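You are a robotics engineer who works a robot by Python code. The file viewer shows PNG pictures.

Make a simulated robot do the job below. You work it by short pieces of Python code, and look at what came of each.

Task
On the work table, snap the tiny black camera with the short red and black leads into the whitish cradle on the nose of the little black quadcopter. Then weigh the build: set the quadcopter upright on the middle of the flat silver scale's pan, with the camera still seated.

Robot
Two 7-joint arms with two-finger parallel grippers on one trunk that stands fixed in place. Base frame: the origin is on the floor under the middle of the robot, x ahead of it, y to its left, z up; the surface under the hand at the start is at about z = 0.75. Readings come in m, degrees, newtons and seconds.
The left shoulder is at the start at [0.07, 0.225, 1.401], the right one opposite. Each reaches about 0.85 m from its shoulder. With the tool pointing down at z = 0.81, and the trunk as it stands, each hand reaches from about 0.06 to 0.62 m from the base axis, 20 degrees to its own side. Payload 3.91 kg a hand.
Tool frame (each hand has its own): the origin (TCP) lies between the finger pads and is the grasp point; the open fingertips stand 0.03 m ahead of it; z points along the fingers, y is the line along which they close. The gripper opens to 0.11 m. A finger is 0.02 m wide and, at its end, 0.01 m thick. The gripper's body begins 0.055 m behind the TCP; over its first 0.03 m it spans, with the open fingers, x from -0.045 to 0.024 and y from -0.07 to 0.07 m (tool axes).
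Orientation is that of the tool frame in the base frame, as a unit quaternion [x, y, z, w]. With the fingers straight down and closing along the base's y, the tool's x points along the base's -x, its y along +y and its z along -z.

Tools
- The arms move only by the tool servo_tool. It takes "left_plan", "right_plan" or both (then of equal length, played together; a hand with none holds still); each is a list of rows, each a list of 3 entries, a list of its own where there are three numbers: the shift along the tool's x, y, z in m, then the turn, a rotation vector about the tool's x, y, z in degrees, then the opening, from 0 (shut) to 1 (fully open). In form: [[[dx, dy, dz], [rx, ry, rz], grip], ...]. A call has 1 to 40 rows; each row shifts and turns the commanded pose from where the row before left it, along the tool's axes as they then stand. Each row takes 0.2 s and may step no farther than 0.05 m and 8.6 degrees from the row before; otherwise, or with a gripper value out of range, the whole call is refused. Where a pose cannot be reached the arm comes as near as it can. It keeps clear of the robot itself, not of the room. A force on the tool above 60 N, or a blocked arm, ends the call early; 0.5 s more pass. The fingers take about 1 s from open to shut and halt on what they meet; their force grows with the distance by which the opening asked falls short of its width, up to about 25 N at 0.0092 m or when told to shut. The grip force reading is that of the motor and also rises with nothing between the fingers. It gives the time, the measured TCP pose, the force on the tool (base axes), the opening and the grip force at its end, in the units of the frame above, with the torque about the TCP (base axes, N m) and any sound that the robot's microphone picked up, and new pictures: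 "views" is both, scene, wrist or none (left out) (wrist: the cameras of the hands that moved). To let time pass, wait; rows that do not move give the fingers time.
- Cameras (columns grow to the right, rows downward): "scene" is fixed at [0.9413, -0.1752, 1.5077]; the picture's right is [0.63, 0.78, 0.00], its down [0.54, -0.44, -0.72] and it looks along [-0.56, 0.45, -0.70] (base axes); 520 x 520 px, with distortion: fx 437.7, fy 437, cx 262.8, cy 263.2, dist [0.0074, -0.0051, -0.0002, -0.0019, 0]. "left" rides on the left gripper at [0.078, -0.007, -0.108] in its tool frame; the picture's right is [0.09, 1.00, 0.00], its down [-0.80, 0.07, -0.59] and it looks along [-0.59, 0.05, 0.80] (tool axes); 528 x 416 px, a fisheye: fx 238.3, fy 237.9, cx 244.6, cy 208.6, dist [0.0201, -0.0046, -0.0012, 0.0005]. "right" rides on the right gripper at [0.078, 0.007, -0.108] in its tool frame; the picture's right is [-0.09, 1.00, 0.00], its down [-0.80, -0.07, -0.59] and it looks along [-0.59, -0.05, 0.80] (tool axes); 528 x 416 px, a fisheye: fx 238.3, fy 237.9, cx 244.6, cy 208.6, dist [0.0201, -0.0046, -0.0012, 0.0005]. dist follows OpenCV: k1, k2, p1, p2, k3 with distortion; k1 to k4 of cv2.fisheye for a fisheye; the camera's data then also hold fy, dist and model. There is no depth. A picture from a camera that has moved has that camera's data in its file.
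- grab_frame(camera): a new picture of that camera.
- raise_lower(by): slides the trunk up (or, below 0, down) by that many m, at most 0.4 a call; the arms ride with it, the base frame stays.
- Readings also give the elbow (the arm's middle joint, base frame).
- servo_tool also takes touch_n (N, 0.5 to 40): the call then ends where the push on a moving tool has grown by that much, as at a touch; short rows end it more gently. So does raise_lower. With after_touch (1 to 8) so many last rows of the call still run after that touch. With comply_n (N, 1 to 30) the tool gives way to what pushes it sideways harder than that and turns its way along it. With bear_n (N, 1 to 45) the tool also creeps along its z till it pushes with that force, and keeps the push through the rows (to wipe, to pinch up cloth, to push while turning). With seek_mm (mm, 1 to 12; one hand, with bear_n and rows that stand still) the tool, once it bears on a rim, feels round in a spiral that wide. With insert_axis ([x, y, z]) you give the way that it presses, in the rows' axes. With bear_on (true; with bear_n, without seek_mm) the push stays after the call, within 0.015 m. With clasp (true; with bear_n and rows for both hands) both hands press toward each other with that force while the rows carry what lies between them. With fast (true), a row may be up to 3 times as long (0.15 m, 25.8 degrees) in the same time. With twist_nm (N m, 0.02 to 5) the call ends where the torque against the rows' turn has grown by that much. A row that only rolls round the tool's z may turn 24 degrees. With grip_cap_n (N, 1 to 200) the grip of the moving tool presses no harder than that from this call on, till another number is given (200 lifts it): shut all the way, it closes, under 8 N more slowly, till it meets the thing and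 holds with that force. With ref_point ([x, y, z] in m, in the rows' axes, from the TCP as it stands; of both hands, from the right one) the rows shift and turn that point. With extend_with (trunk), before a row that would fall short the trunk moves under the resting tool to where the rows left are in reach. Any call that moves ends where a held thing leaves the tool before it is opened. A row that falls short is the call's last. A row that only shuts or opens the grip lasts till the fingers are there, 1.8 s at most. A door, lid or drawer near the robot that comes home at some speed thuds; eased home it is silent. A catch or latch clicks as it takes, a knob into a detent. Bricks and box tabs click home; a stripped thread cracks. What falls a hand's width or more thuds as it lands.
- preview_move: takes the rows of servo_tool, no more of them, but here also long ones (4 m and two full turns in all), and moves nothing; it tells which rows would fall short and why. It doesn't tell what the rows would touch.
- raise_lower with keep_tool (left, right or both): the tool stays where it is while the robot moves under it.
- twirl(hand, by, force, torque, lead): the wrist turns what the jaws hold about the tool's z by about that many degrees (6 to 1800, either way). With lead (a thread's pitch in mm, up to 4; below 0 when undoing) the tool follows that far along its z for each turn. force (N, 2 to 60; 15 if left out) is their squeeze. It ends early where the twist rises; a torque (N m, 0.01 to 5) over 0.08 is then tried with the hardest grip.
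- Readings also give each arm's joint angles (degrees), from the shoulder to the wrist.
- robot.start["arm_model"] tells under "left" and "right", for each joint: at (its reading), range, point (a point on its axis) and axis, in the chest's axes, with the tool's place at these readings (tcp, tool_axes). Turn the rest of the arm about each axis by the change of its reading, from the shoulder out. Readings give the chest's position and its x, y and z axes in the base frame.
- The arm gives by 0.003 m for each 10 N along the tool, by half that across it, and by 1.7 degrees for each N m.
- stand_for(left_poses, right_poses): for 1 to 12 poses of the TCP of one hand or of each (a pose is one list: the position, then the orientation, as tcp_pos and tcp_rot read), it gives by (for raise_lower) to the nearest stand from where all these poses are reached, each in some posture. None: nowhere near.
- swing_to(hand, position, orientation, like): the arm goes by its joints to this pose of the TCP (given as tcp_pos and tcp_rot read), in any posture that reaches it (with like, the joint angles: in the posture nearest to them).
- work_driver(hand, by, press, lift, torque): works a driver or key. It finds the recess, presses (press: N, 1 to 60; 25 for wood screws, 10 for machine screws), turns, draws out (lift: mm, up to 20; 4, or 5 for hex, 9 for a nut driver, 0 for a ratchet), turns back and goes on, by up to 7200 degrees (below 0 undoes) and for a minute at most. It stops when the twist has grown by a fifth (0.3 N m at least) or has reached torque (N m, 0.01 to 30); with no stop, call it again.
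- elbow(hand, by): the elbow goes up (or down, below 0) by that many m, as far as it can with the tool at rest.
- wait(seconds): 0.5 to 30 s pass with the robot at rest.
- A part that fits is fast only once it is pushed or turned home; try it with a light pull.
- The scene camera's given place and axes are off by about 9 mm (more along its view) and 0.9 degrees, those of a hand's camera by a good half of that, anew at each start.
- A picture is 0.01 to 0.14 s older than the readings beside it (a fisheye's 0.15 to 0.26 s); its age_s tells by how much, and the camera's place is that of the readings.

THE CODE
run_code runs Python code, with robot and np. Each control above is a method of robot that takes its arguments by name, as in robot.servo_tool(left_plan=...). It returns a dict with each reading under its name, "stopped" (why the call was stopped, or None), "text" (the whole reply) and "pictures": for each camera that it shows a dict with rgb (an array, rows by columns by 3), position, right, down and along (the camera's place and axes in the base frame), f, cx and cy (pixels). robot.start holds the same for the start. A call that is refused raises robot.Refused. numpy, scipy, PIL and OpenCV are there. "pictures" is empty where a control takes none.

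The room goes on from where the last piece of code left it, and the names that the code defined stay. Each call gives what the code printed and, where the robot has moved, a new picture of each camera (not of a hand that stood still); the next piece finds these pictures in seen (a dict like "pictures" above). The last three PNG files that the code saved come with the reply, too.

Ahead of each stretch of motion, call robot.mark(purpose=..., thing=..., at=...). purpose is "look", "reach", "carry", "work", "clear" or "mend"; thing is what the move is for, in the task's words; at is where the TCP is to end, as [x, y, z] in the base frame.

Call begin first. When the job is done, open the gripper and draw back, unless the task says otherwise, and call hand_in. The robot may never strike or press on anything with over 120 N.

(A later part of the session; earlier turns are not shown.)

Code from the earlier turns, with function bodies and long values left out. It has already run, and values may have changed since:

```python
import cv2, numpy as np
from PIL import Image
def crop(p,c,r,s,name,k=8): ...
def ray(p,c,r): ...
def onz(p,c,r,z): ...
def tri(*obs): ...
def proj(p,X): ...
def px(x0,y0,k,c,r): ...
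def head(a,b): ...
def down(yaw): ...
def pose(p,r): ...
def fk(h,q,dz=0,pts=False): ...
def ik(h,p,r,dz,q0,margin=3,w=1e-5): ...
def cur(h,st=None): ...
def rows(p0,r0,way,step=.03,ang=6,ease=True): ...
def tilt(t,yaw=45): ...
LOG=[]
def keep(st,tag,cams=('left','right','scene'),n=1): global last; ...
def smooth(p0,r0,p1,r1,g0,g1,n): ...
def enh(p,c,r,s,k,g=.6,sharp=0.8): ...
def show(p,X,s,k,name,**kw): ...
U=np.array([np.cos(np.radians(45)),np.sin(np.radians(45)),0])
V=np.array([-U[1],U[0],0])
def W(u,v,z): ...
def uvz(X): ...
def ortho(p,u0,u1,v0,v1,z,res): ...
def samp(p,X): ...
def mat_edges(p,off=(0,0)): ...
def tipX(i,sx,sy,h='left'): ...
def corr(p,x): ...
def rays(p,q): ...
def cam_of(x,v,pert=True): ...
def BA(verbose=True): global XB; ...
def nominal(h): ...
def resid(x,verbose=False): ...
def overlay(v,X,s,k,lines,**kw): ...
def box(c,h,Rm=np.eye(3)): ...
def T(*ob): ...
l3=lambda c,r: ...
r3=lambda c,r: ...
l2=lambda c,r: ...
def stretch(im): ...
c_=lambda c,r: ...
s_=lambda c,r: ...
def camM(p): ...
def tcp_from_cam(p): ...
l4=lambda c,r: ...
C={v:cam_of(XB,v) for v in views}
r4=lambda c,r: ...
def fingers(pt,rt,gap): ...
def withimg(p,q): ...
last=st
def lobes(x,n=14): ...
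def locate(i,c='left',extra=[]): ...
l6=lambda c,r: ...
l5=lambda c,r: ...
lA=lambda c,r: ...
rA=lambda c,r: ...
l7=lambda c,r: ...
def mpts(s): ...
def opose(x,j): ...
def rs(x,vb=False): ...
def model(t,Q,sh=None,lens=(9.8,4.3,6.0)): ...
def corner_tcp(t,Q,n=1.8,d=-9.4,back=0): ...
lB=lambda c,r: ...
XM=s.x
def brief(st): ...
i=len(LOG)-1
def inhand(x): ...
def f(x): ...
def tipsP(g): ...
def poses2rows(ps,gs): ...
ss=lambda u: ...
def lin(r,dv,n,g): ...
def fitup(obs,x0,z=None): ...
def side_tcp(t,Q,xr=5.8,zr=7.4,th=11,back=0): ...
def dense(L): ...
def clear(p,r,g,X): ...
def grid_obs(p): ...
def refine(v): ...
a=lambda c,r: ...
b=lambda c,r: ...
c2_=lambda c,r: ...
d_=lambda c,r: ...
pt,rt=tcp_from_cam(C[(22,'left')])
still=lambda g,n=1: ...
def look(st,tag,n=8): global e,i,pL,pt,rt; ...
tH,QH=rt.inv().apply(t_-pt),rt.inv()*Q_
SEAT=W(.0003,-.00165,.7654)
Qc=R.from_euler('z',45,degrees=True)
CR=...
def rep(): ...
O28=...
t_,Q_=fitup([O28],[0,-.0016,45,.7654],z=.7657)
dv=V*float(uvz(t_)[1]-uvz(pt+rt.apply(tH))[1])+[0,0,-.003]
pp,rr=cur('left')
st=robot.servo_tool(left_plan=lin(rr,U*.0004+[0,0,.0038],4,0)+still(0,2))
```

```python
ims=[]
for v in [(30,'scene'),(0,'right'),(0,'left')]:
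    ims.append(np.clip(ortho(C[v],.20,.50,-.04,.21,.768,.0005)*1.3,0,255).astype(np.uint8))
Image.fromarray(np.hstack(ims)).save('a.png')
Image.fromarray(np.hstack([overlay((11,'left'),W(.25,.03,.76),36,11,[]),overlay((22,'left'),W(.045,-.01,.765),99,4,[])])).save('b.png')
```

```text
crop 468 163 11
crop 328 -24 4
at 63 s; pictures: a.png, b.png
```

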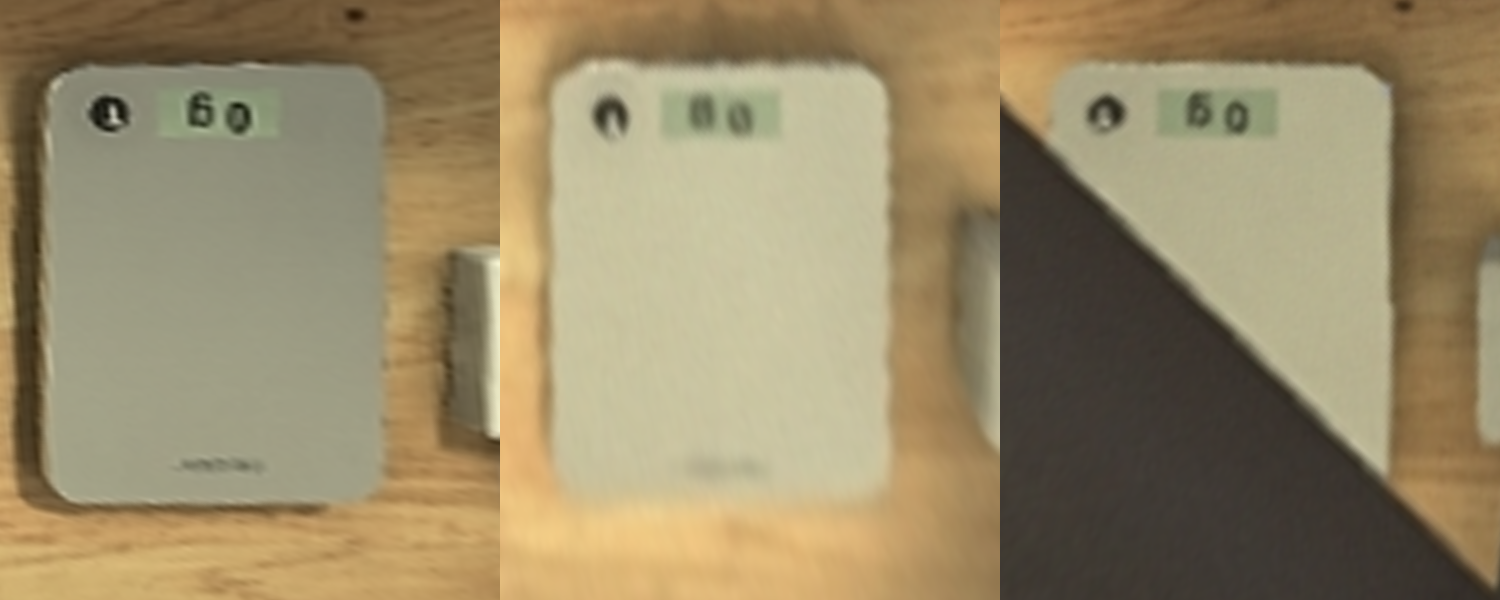

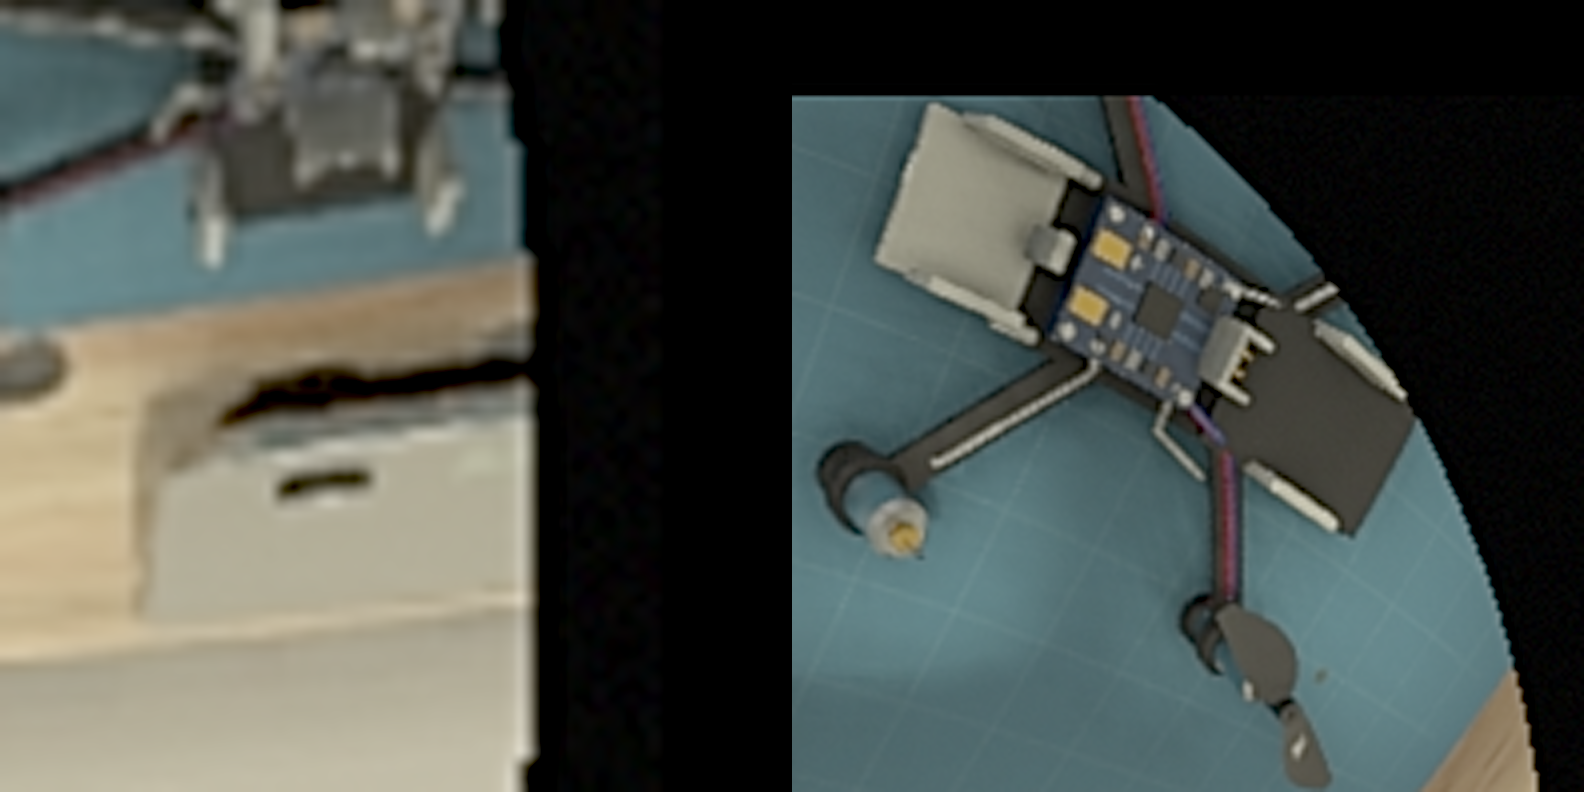

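```python
print('RL foot',uvz(onz(C[(22,'left')],*px(328,-24,4,1203-792,617),.757)),'FL foot',uvz(onz(C[(22,'left')],*px(328,-24,4,853-792,477),.757)))
pp,rr=cur('left')
for th in [20,25,30,35]:
    pg,rg=side_tcp(SEAT,Qc,xr=7.2,zr=1.6,th=th);dv=U*(.346-.041)+V*(.069+.0016)
    way=[(pg,rg,.3),(pg+[0,0,.04],rg,.2),(pg+dv+[0,0,.035],rg,.2),(pg+dv+[0,0,.011],rg,.2)]
    print(th,ik('left',pg,rg,-.06,np.array(last['left_joint angles']))[0].round(),ik('left',way[-1][0],rg,-.06,np.array(last['left_joint angles'])),robot.preview_move(left_plan=rows(pp,rr,way))['text'])
```

```text
RL foot [ 0.0789 -0.0438  0.757 ] FL foot [ 0.0028 -0.0446  0.757 ]
20 [ 34.  38. -70.  84. -53. -57. 156.] (array([ 52.5088,  27.1447, -51.8782,  13.512 , -38.0521, -26.2051,  94.6202]), np.float64(3.413508028771103e-05)) every row is in reach
25 [ 36.  38. -75.  85. -49. -62. 157.] (array([ 52.3577,  33.3188, -73.9097,  27.5725, -37.2149, -20.8475, 116.7287]), np.float64(9.912120856981704e-06)) every row is in reach
30 [ 38.  37. -82.  85. -44. -66. 159.] (array([ 50.4307,  36.8025, -77.4672,  36.0274, -31.814 , -25.0788, 120.9894]), np.float64(5.568173194181399e-06)) every row is in reach
35 [ 41.  35. -88.  85. -41. -70. 161.] (array([ 49.3619,  38.5926, -81.511 ,  41.0794, -26.02  , -28.8816, 123.8413]), np.float64(4.054139985004673e-06)) every row is in reach
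at 63 s; pictures: scene
```

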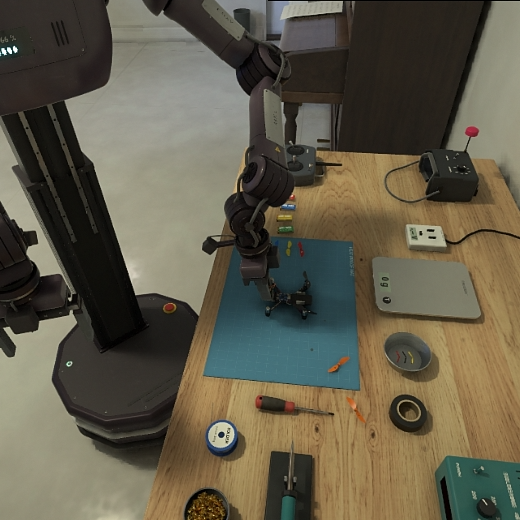

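```python
pp,rr=cur('left');pg,rg=side_tcp(SEAT,Qc,xr=7.0,zr=1.6,th=25)
robot.mark(purpose='reach',thing='little black quadcopter',at=list(map(float,pg)))
pl=lin(rr,[0,0,-.0028],3,0)+still(0)+still(.31,2)+smooth(pt-[0,0,.0028],rt,pg,rg,.31,.31,6)+still(.31,2)
st=robot.servo_tool(left_plan=pl);brief(st);look(st,'atnose')
F=fingers(pt,rt,st['left_finger_gap']-.002)
for L in F: print((uvz(L)*1000).round(1))
Image.fromarray(np.hstack([overlay((i,'left'),SEAT+[0,0,.014],40,10,l) for l in([],CR+model(SEAT,Qc))])).save('a.png')
Image.fromarray(overlay((i,'scene'),SEAT+[0,0,.01]+U*.03,36,12,[])).save('b.png')
```

```text
{'time': 66.0, 'stopped': None, 'left_tcp_pos': [0.4414, 0.215, 0.791], 'left_tcp_rot': [-0.375, 0.901, 0.081, 0.202], 'left_contact_force': [0.5, -0.6, -0.3], 'left_mean force': [0.08, -0.31, -0.06], 'left_finger_gap': 0.0347, 'left_grip_force': 0.0, 'left_joint angles': [29.3, 38.1, -67.7, 87.1, -44.9, -65.3, 149.4]}
loc [-0.0004  0.0004 -0.0002 -0.0016  0.0007 -0.0011] [ 0  0 27 24] 0.07413216889275752
(175, 0.075)
loc [ 0.0001 -0.     -0.0004  0.      0.0009 -0.0001] [16  7 40] 0.03438037331153504
31 tcp vis [-0.0141 -0.0022  0.7908] read [-0.0132 -0.001   0.791 ]
[[-22.6 -19.7 786.8]
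 [-10.  -19.8 759.9]
 [  7.2 -19.7 768. ]
 [ -5.4 -19.6 794.9]]
[[-22.7  15.3 786.7]
 [-10.1  15.2 759.8]
 [  7.1  15.3 767.9]
 [ -5.5  15.4 794.8]]
crop 206 156 10
crop 206 156 10
crop 246 259 12
at 66 s; pictures: scene, left, a.png, b.png
```

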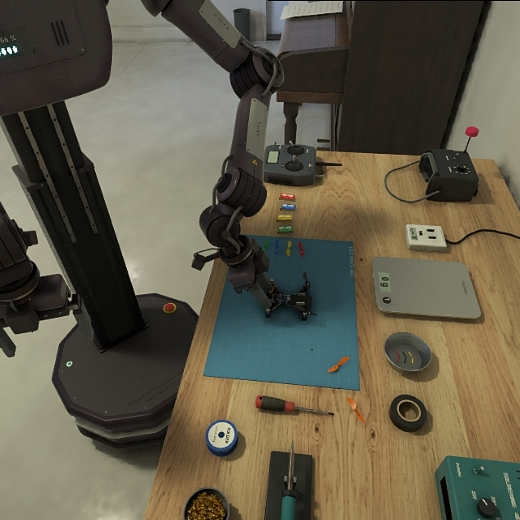

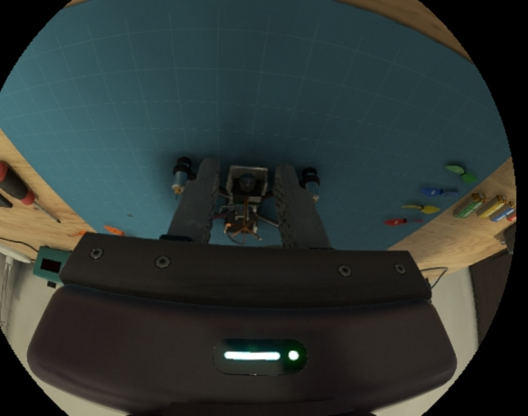

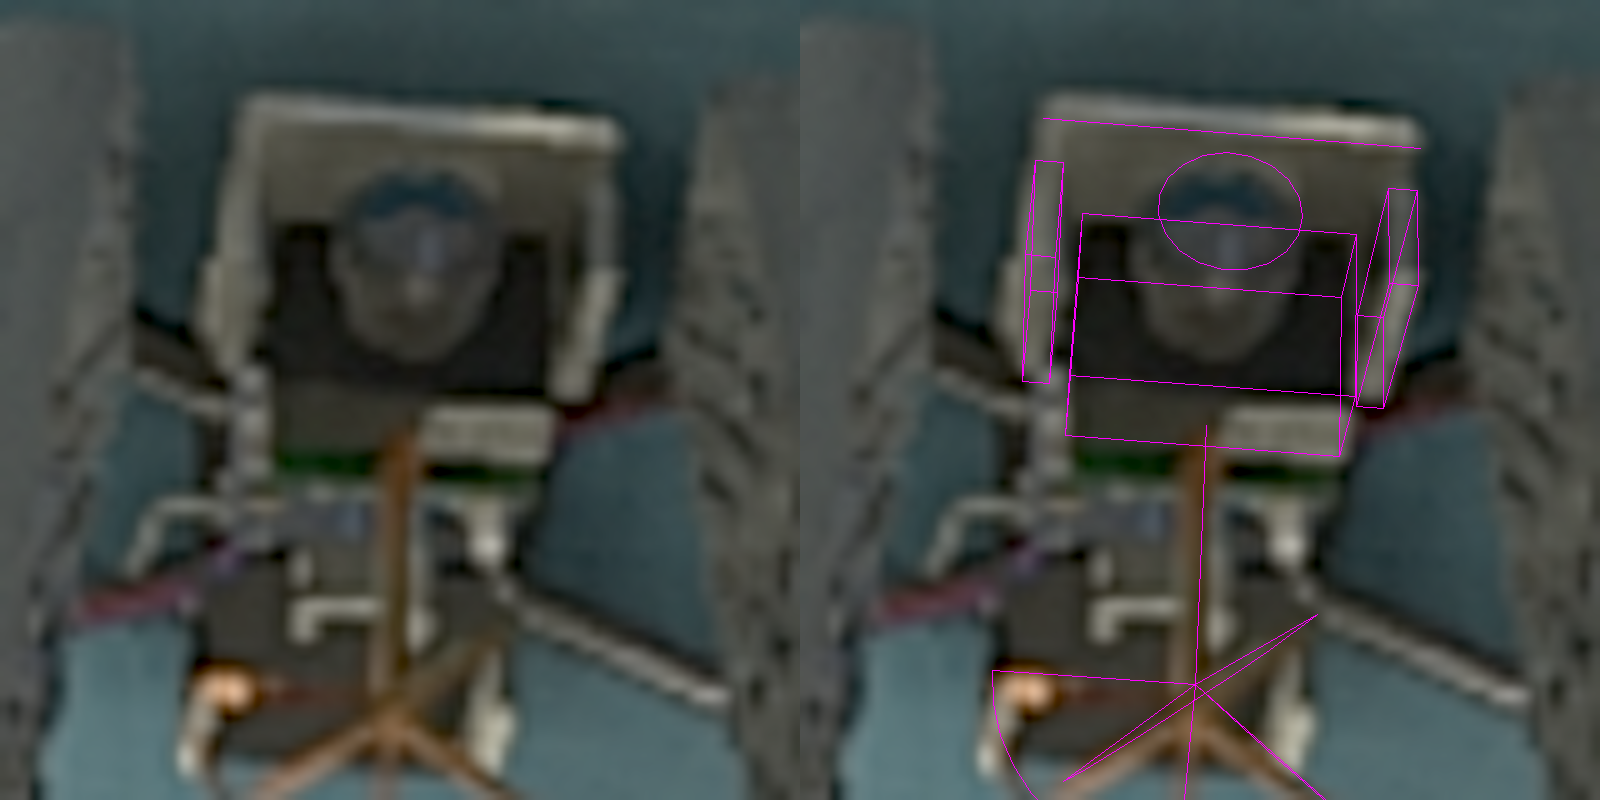

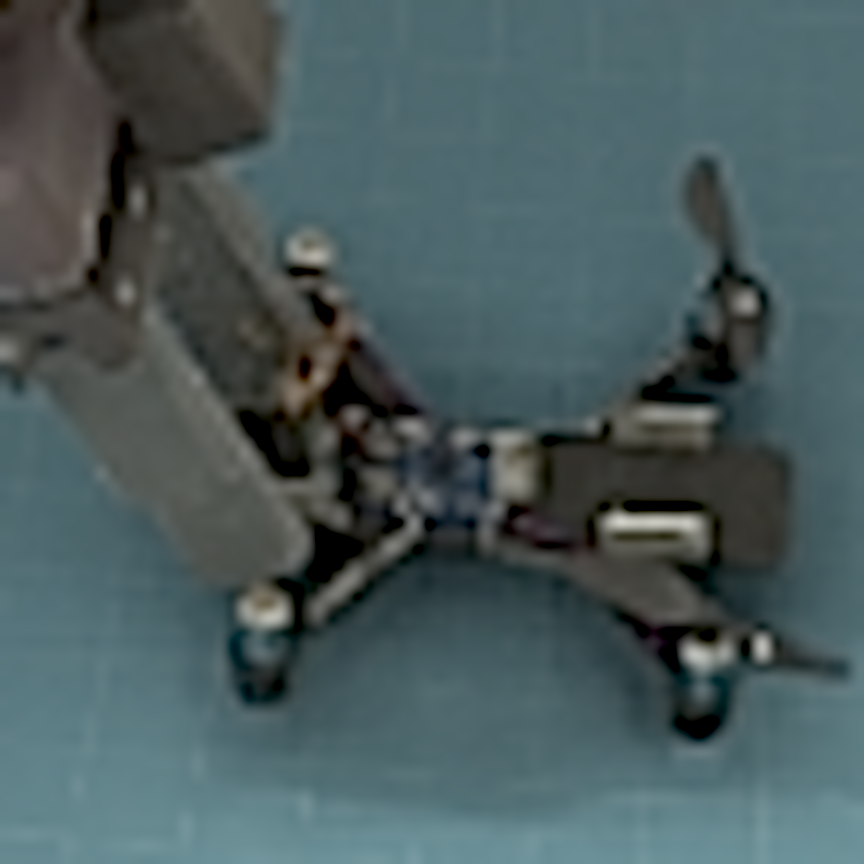

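```python
pp,rr=cur('left')
st=robot.servo_tool(left_plan=lin(rr,[0,0,-.001],1,.28)+still(0,3),grip_cap_n=10);brief(st);look(st,'nosegrip')
PN,RN=pt.copy(),rt;ZN=cur('left')[0][2]
if .02<st['left_finger_gap']<.027:
    robot.mark(purpose='carry',thing='little black quadcopter onto the scale',at=list(map(float,pp+U*.305+V*.0706+[0,0,.015])))
    st=robot.servo_tool(left_plan=lin(rr,[0,0,.008],3,0)+still(0,2));brief(st);look(st,'noselift')
Image.fromarray(np.vstack([enh(LOG[k]['left'],247,197,80,8,g=.6)[0][280:1000] for k in(-2,-1)])).save('a.png')
```

```text
{'time': 67.4, 'stopped': None, 'left_tcp_pos': [0.4427, 0.2153, 0.79], 'left_tcp_rot': [-0.375, 0.901, 0.083, 0.204], 'left_contact_force': [0.0, -0.1, -0.4], 'left_mean force': [0.1, -0.09, 0.4], 'left_finger_gap': 0.0232, 'left_grip_force': 9.4, 'left_joint angles': [29.4, 38.0, -68.0, 86.9, -44.5, -65.5, 149.2]}
loc [-0.001  -0.0005  0.0002 -0.0003 -0.0001 -0.0013] [ 0  0 25 24] 0.06604075265668702
(172, 0.082)
loc [ 0.0001 -0.0001 -0.0004  0.0001  0.0007  0.    ] [16  7 40] 0.03863654385732037
32 tcp vis [-0.014  -0.0022  0.7896] read [-0.012  -0.0017  0.79  ]
{'time': 68.5, 'stopped': None, 'left_tcp_pos': [0.4402, 0.2155, 0.7973], 'left_tcp_rot': [-0.375, 0.901, 0.084, 0.203], 'left_contact_force': [0.3, 0.6, -0.9], 'left_mean force': [0.01, -0.08, -0.29], 'left_finger_gap': 0.0232, 'left_grip_force': 9.7, 'left_joint angles': [28.7, 38.2, -66.0, 88.2, -46.8, -66.5, 150.0]}
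loc [-0.0006  0.0005 -0.0003 -0.0006  0.0006 -0.0013] [ 0  0 29 27] 0.07197492717262703
(191, 0.075)
loc [ 0.0001 -0.0001 -0.0005  0.0001  0.0008 -0.    ] [16  7 40] 0.03172415579704882
33 tcp vis [-0.0145 -0.002   0.7977] read [-0.0136  0.0002  0.7973]
crop 167 117 8
crop 167 117 8
at 69 s; pictures: scene, left, a.png
```

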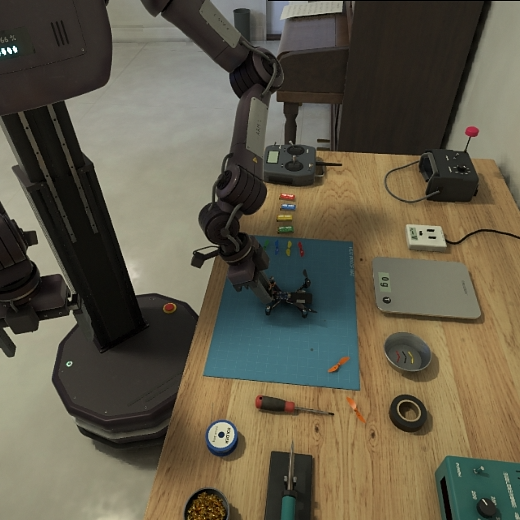

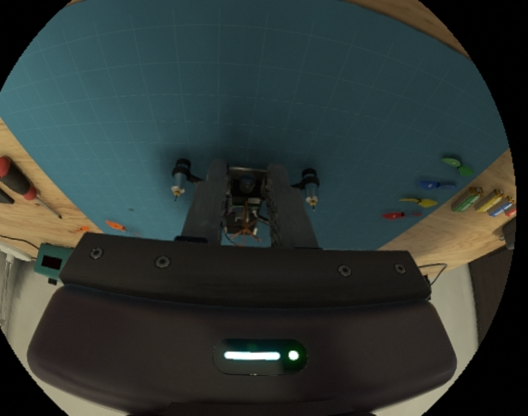

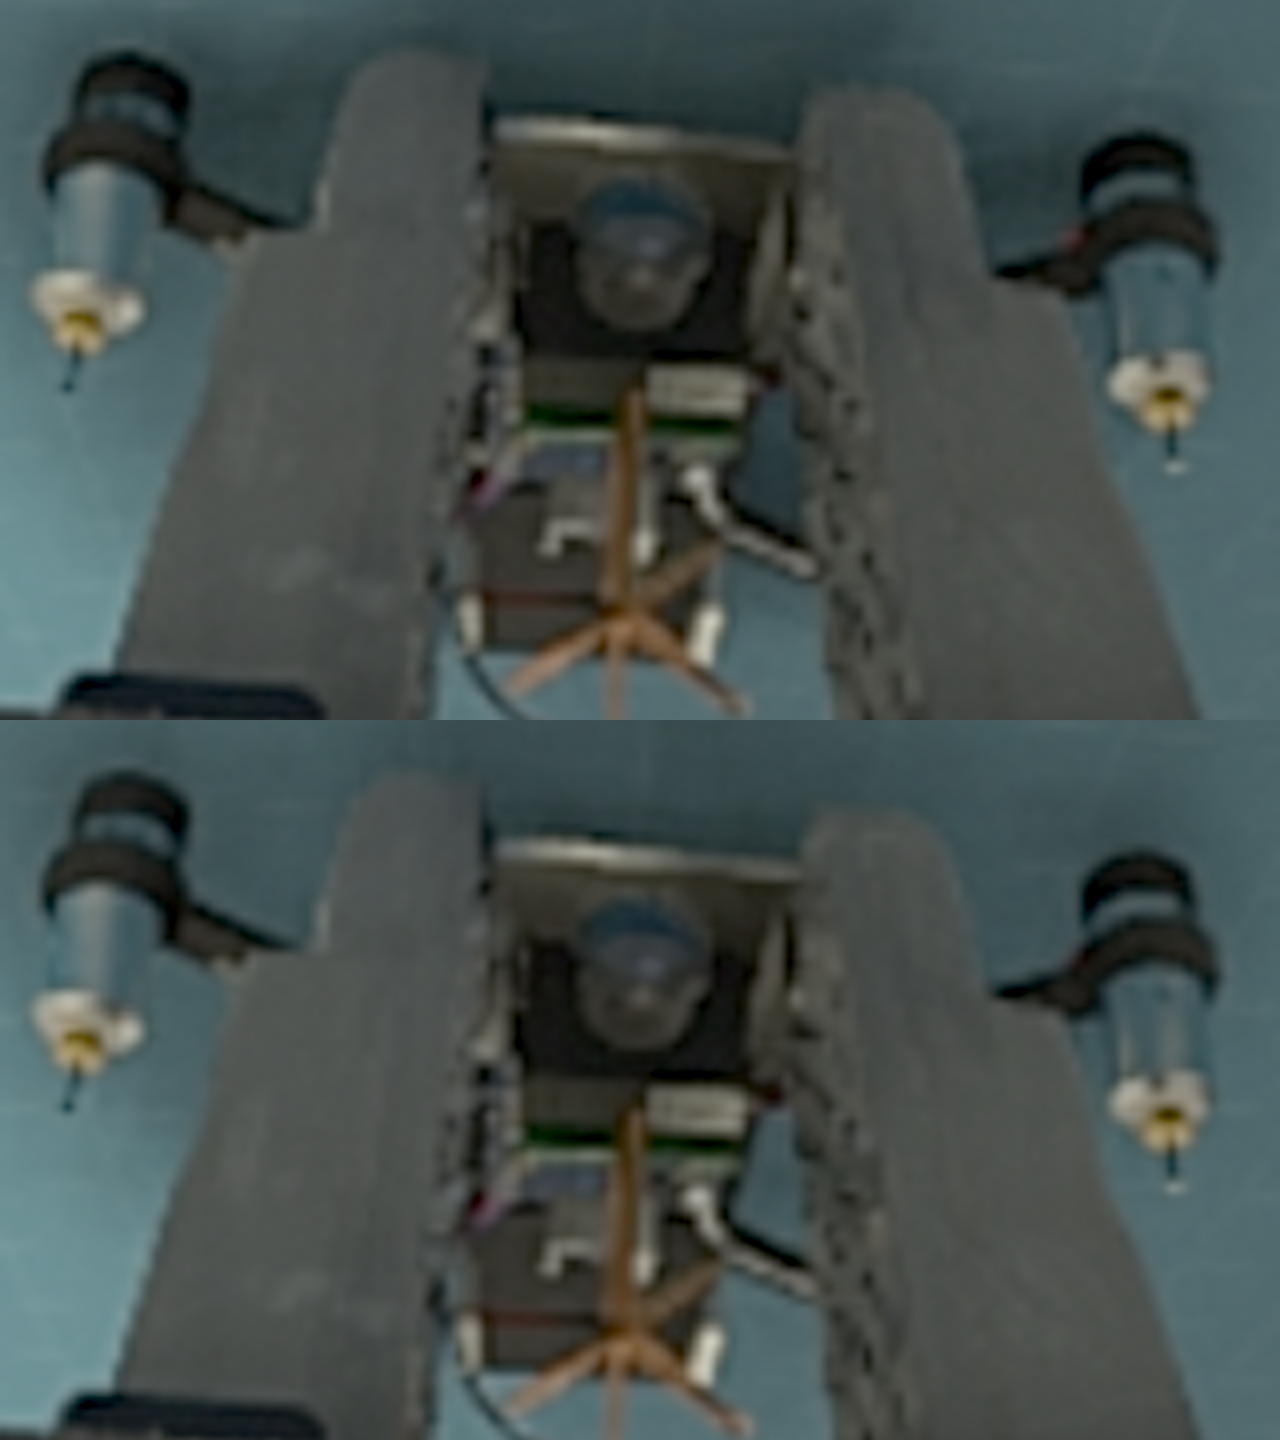

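```python
A=pt.copy();B=PN+U*.3035+V*.071+[0,0,.768-.7529+.008];c1=A+(B-A)*.12+[0,0,.04];c2=B-(B-A)*.12+[0,0,.018]
N=20;ps=[]
for k in range(N+1):
    u=k/N;ps.append(((1-u)**3*A+3*u*(1-u)**2*c1+3*u*u*(1-u)*c2+u**3*B,rt))
print([(round(uvz(p)[0]-uvz(A)[0],3),round(p[2]-PN[2]+.7529,3)) for p,r in ps[::2]])
pl=poses2rows(ps,[0]*N)+still(0,2);t=robot.preview_move(left_plan=pl)['text'];print(t)
if 'short' not in t:
    st=robot.servo_tool(left_plan=pl);brief(st);e=keep(st,'overscale',n=6)
    sc_=withimg(C[(0,'scene')],e['scene'])
    PAN=[[W(.232,-.016,.768),W(.451,-.016,.768),W(.451,.154,.768),W(.232,.154,.768),W(.232,-.016,.768)],[W(.3415,.06,.768),W(.3415,.078,.768)],[W(.333,.069,.768),W(.35,.069,.768)],[W(.3415,.069,.768),W(.3415,.069,.79)]]
    Image.fromarray(overlay(sc_,W(.34,.07,.775),64,7,PAN)).save('a.png')
```

```text
[(np.float64(0.0), np.float64(0.761)), (np.float64(0.016), np.float64(0.772)), (np.float64(0.042), np.float64(0.78)), (np.float64(0.075), np.float64(0.786)), (np.float64(0.112), np.float64(0.789)), (np.float64(0.152), np.float64(0.79)), (np.float64(0.192), np.float64(0.79)), (np.float64(0.229), np.float64(0.788)), (np.float64(0.262), np.float64(0.785)), (np.float64(0.288), np.float64(0.781)), (np.float64(0.304), np.float64(0.776))]
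every row is in reach
{'time': 73.6, 'stopped': None, 'left_tcp_pos': [0.6062, 0.4801, 0.8108], 'left_tcp_rot': [-0.375, 0.901, 0.083, 0.203], 'left_contact_force': [0.0, -0.7, -1.0], 'left_mean force': [-0.04, 0.23, -0.5], 'left_finger_gap': 0.0232, 'left_grip_force': 9.4, 'left_joint angles': [47.4, 38.1, -62.2, 37.5, -37.7, -29.3, 112.0]}
crop 358 217 7
at 74 s; pictures: scene, left, a.png
```

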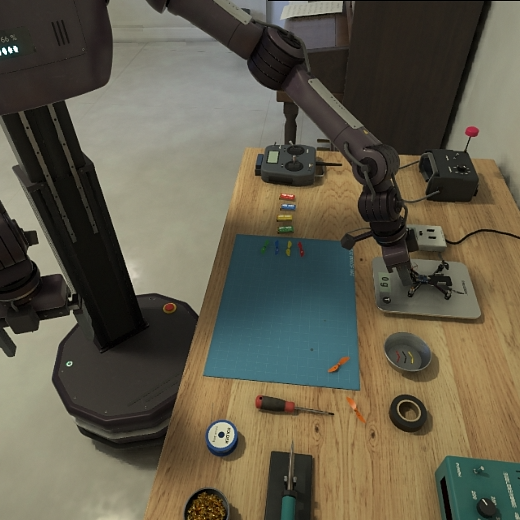

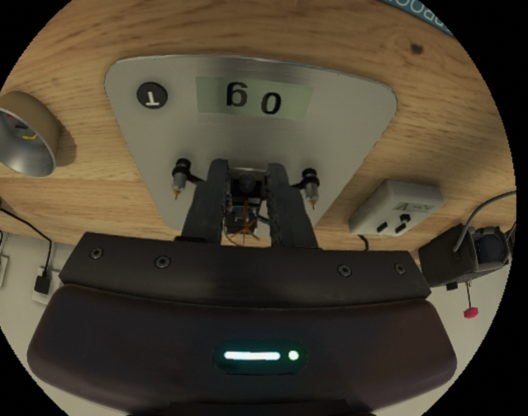

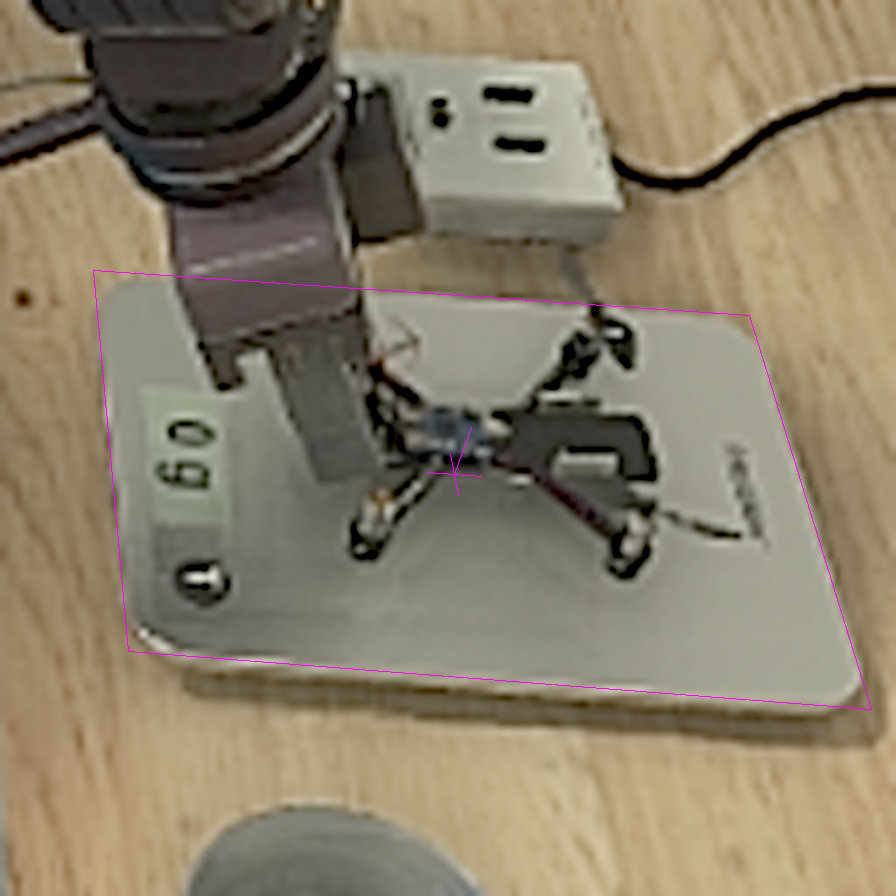

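```python
pp,rr=cur('left')
st=robot.servo_tool(left_plan=lin(rr,[0,0,-.004],3,0)+lin(rr,[0,0,-.009],13,0),touch_n=2.5);brief(st);e=keep(st,'onscale',n=6)
Image.fromarray(np.vstack([enh(LOG[k]['left'],247,197,80,8,g=.6)[0][280:1000] for k in(-2,-1)])).save('a.png')
```

```text
{'time': 76.1, 'stopped': "stopped in row 10 (left hand): the force on the tool changed by as much as was asked; the commanded pose now lies on the row's line, as far along as the tool got", 'left_tcp_pos': [0.6066, 0.4801, 0.8045], 'left_tcp_rot': [-0.375, 0.901, 0.083, 0.203], 'left_contact_force': [0.4, 0.5, -0.1], 'left_mean force': None, 'left_finger_gap': 0.0232, 'left_grip_force': 9.1, 'left_joint angles': [47.4, 36.9, -62.3, 35.3, -36.7, -28.5, 111.0]}
>> stopped in row 10 (left hand): the force on the tool changed by as much as was asked; the commanded pose now lies on the row's line, as far along as the tool got
crop 167 117 8
crop 167 117 8
at 76 s; pictures: scene, left, a.png
```

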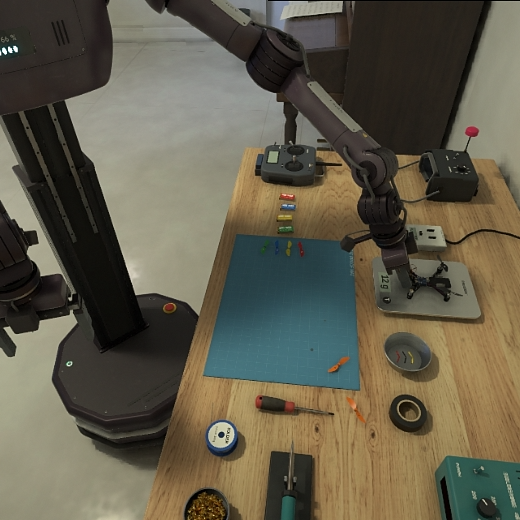

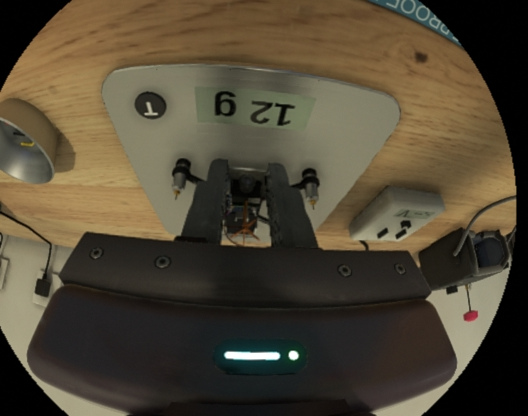

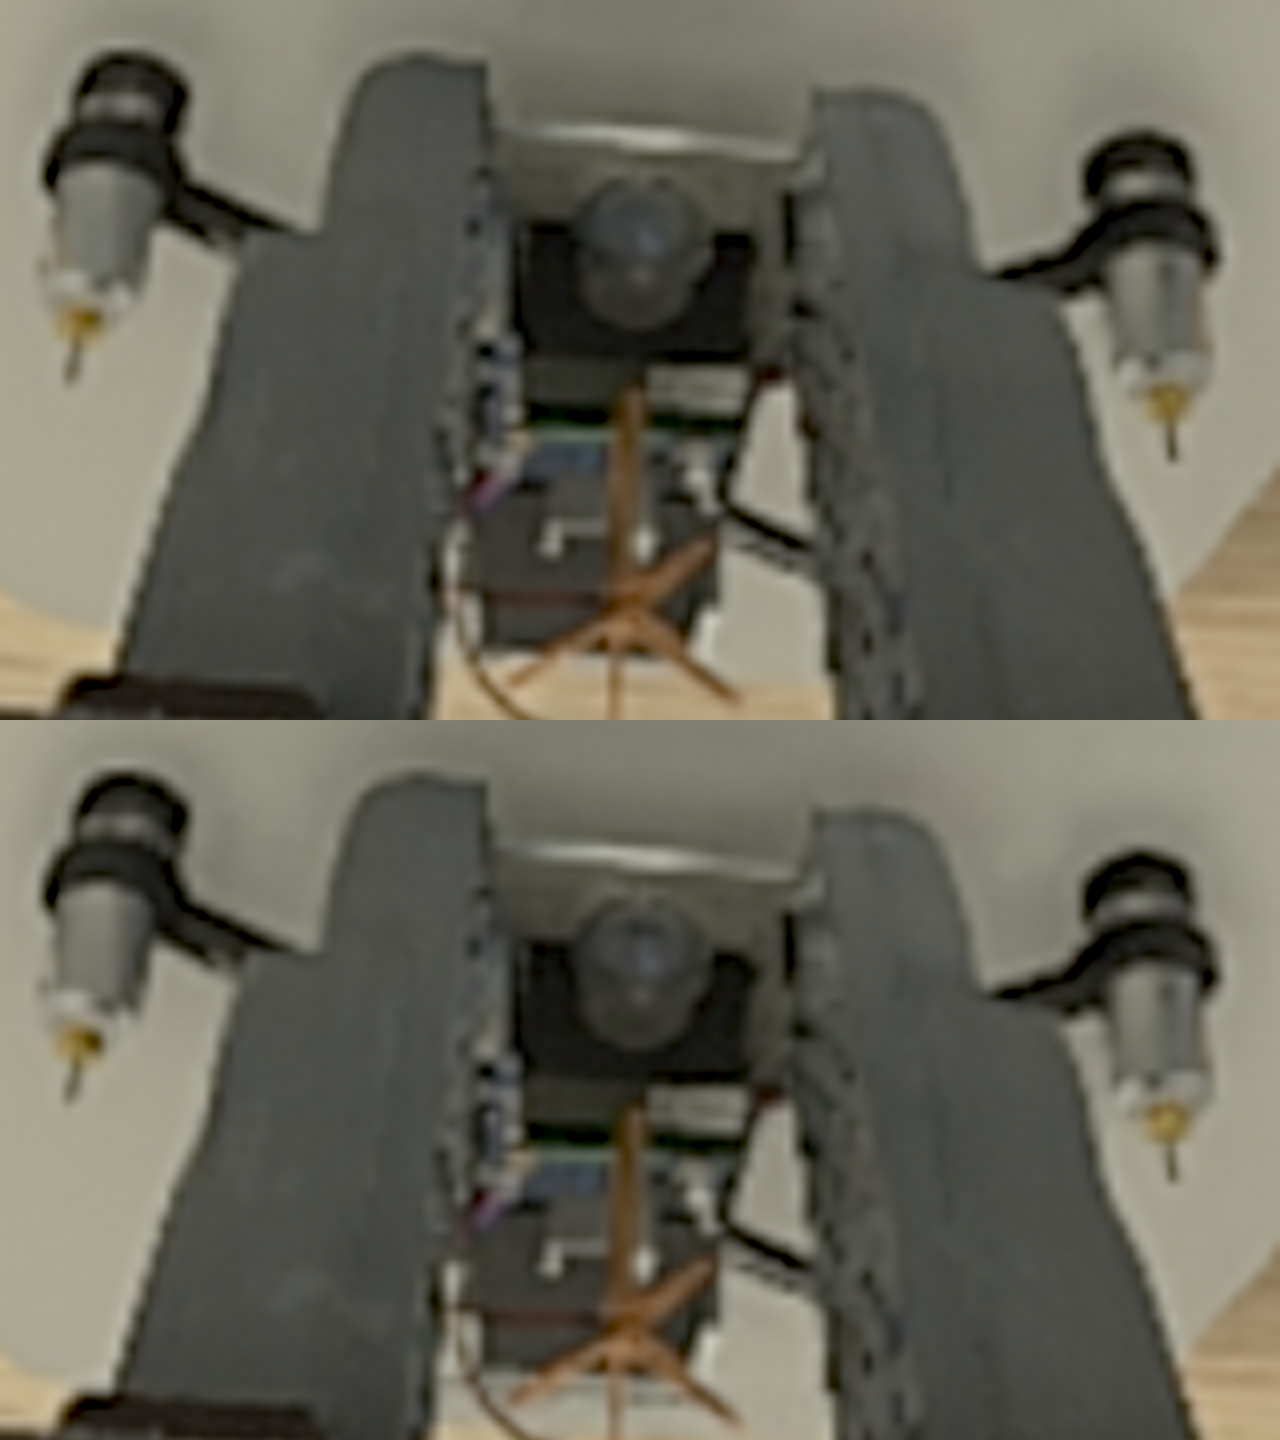

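```python
pp,rr=cur('left')
robot.mark(purpose='clear',thing='little black quadcopter',at=list(map(float,pp+rr.apply([0,0,-.125]))))
pl=still(.31,2)+[[[0,0,-d],[0,0,0],g] for d,g in[(.005,.31),(.012,.31),(.02,.31),(.025,.4),(.025,.6),(.02,.8),(.012,1.),(.006,1.)]]
st=robot.servo_tool(left_plan=pl);brief(st)
st=robot.wait(seconds=1.5);brief(st);e=keep(st,'final',n=8)
sc_=withimg(C[(0,'scene')],e['scene']);lf=corr(e['left'],XB[:6])
Image.fromarray(overlay(sc_,W(.34,.07,.775),64,7,PAN[:3])).save('a.png')
Image.fromarray(overlay(lf,W(.32,.07,.775),56,8,[])).save('b.png')
Image.fromarray(np.hstack([LOG[0]['scene']['rgb'],e['scene']['rgb']])).resize((1560,780)).save('c.png')
```

```text
{'time': 79.0, 'stopped': None, 'left_tcp_pos': [0.5698, 0.4406, 0.9191], 'left_tcp_rot': [-0.375, 0.901, 0.082, 0.205], 'left_contact_force': [0.0, -0.7, 0.1], 'left_mean force': None, 'left_finger_gap': 0.1099, 'left_grip_force': 0.0, 'left_joint angles': [43.8, 54.3, -53.5, 73.8, -58.7, -42.0, 133.0]}
{'time': 80.5, 'stopped': None, 'left_tcp_pos': [0.5698, 0.4406, 0.919], 'left_tcp_rot': [-0.375, 0.901, 0.082, 0.205], 'left_contact_force': [0.1, 1.0, -0.4], 'left_mean force': [0.11, 0.24, -0.08], 'left_finger_gap': 0.1099, 'left_grip_force': 0.0, 'left_joint angles': [43.8, 54.2, -53.5, 73.7, -58.7, -42.0, 133.0]}
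crop 358 217 7
crop 189 74 8
at 80 s; pictures: scene, left, a.png, b.png, c.png
```

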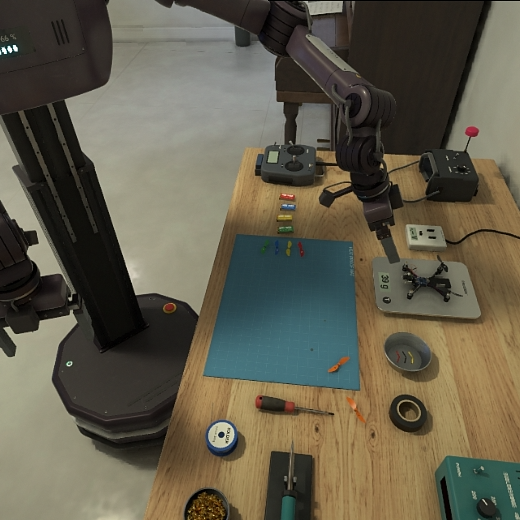

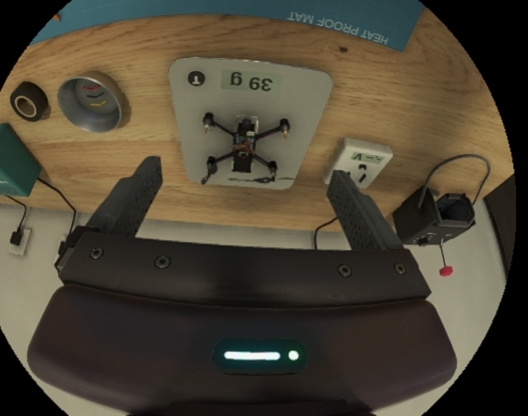

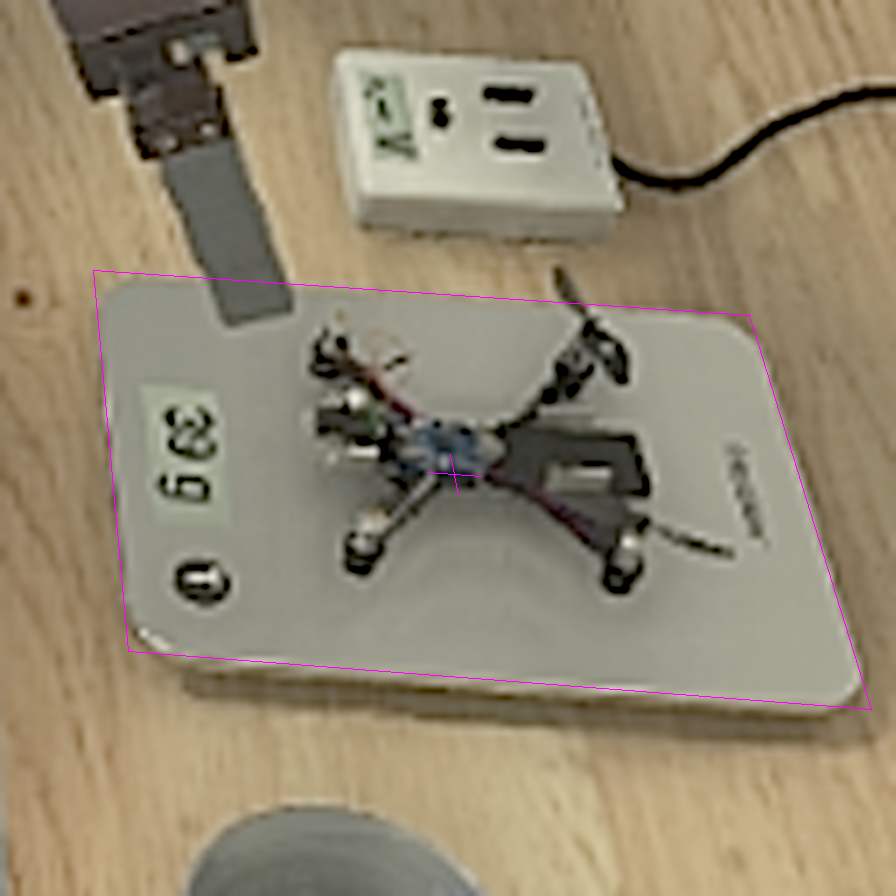

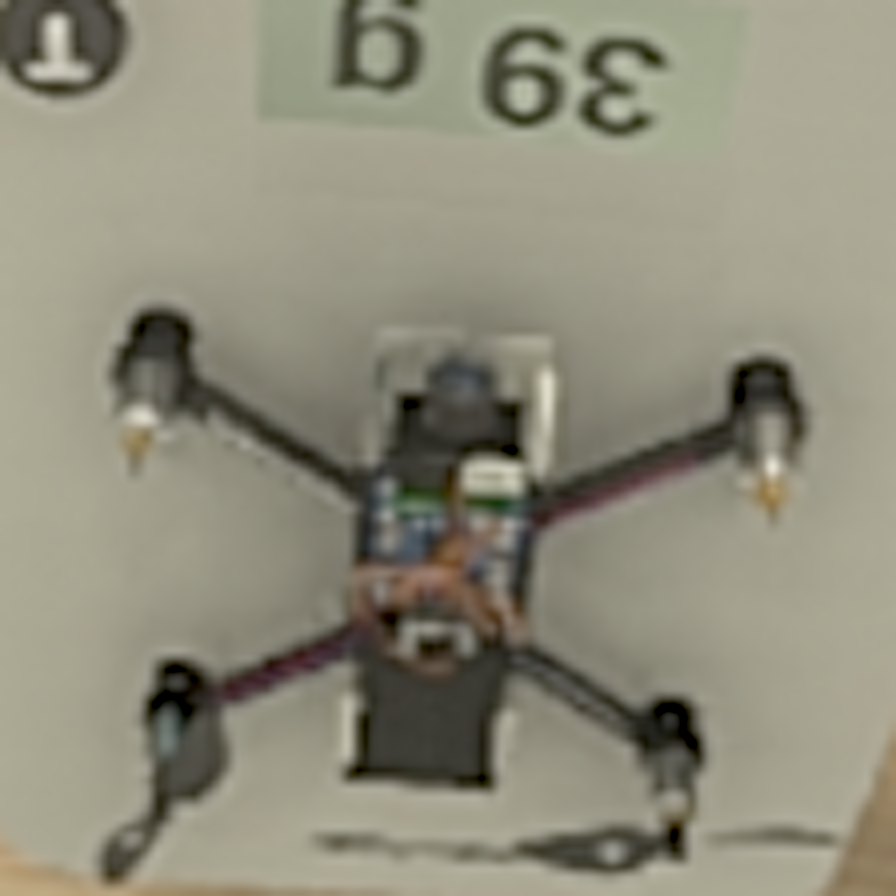

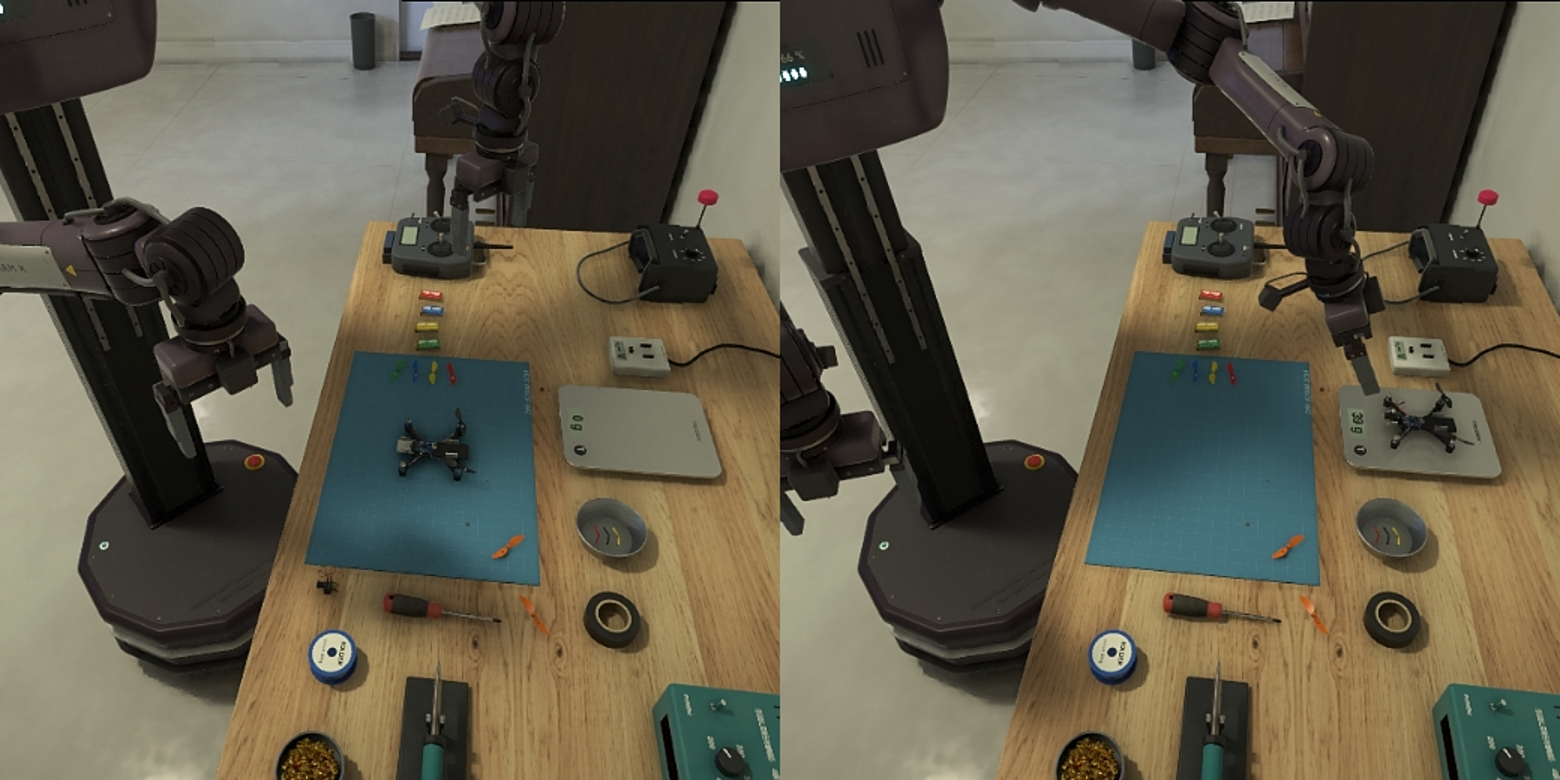

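```python
feet=np.array([uvz(onz(lf,*px(189,74,8,*q),.771)) for q in[(160,335),(760,382),(178,680),(668,718)]]);print(feet,feet.mean(0)[:2]-[.3415,.069])
m=mpts(XM)
for k,q in {'fb-':(398,394),'fb+':(523,402)}.items(): print(k,uvz(onz(lf,*px(189,74,8,*q),.768+.0125))-feet[:2].mean(0))
```

```text
[[0.3043 0.0265 0.771 ]
 [0.3033 0.1118 0.771 ]
 [0.3819 0.0266 0.771 ]
 [0.3815 0.1118 0.771 ]] [0.0013 0.0002]
fb- [ 0.0004 -0.0083  0.0095]
fb+ [-0.0001  0.0089  0.0095]
at 80 s; pictures: none, as the robot has not moved
```

Request:
hand_in()

```text
Handed in.
```

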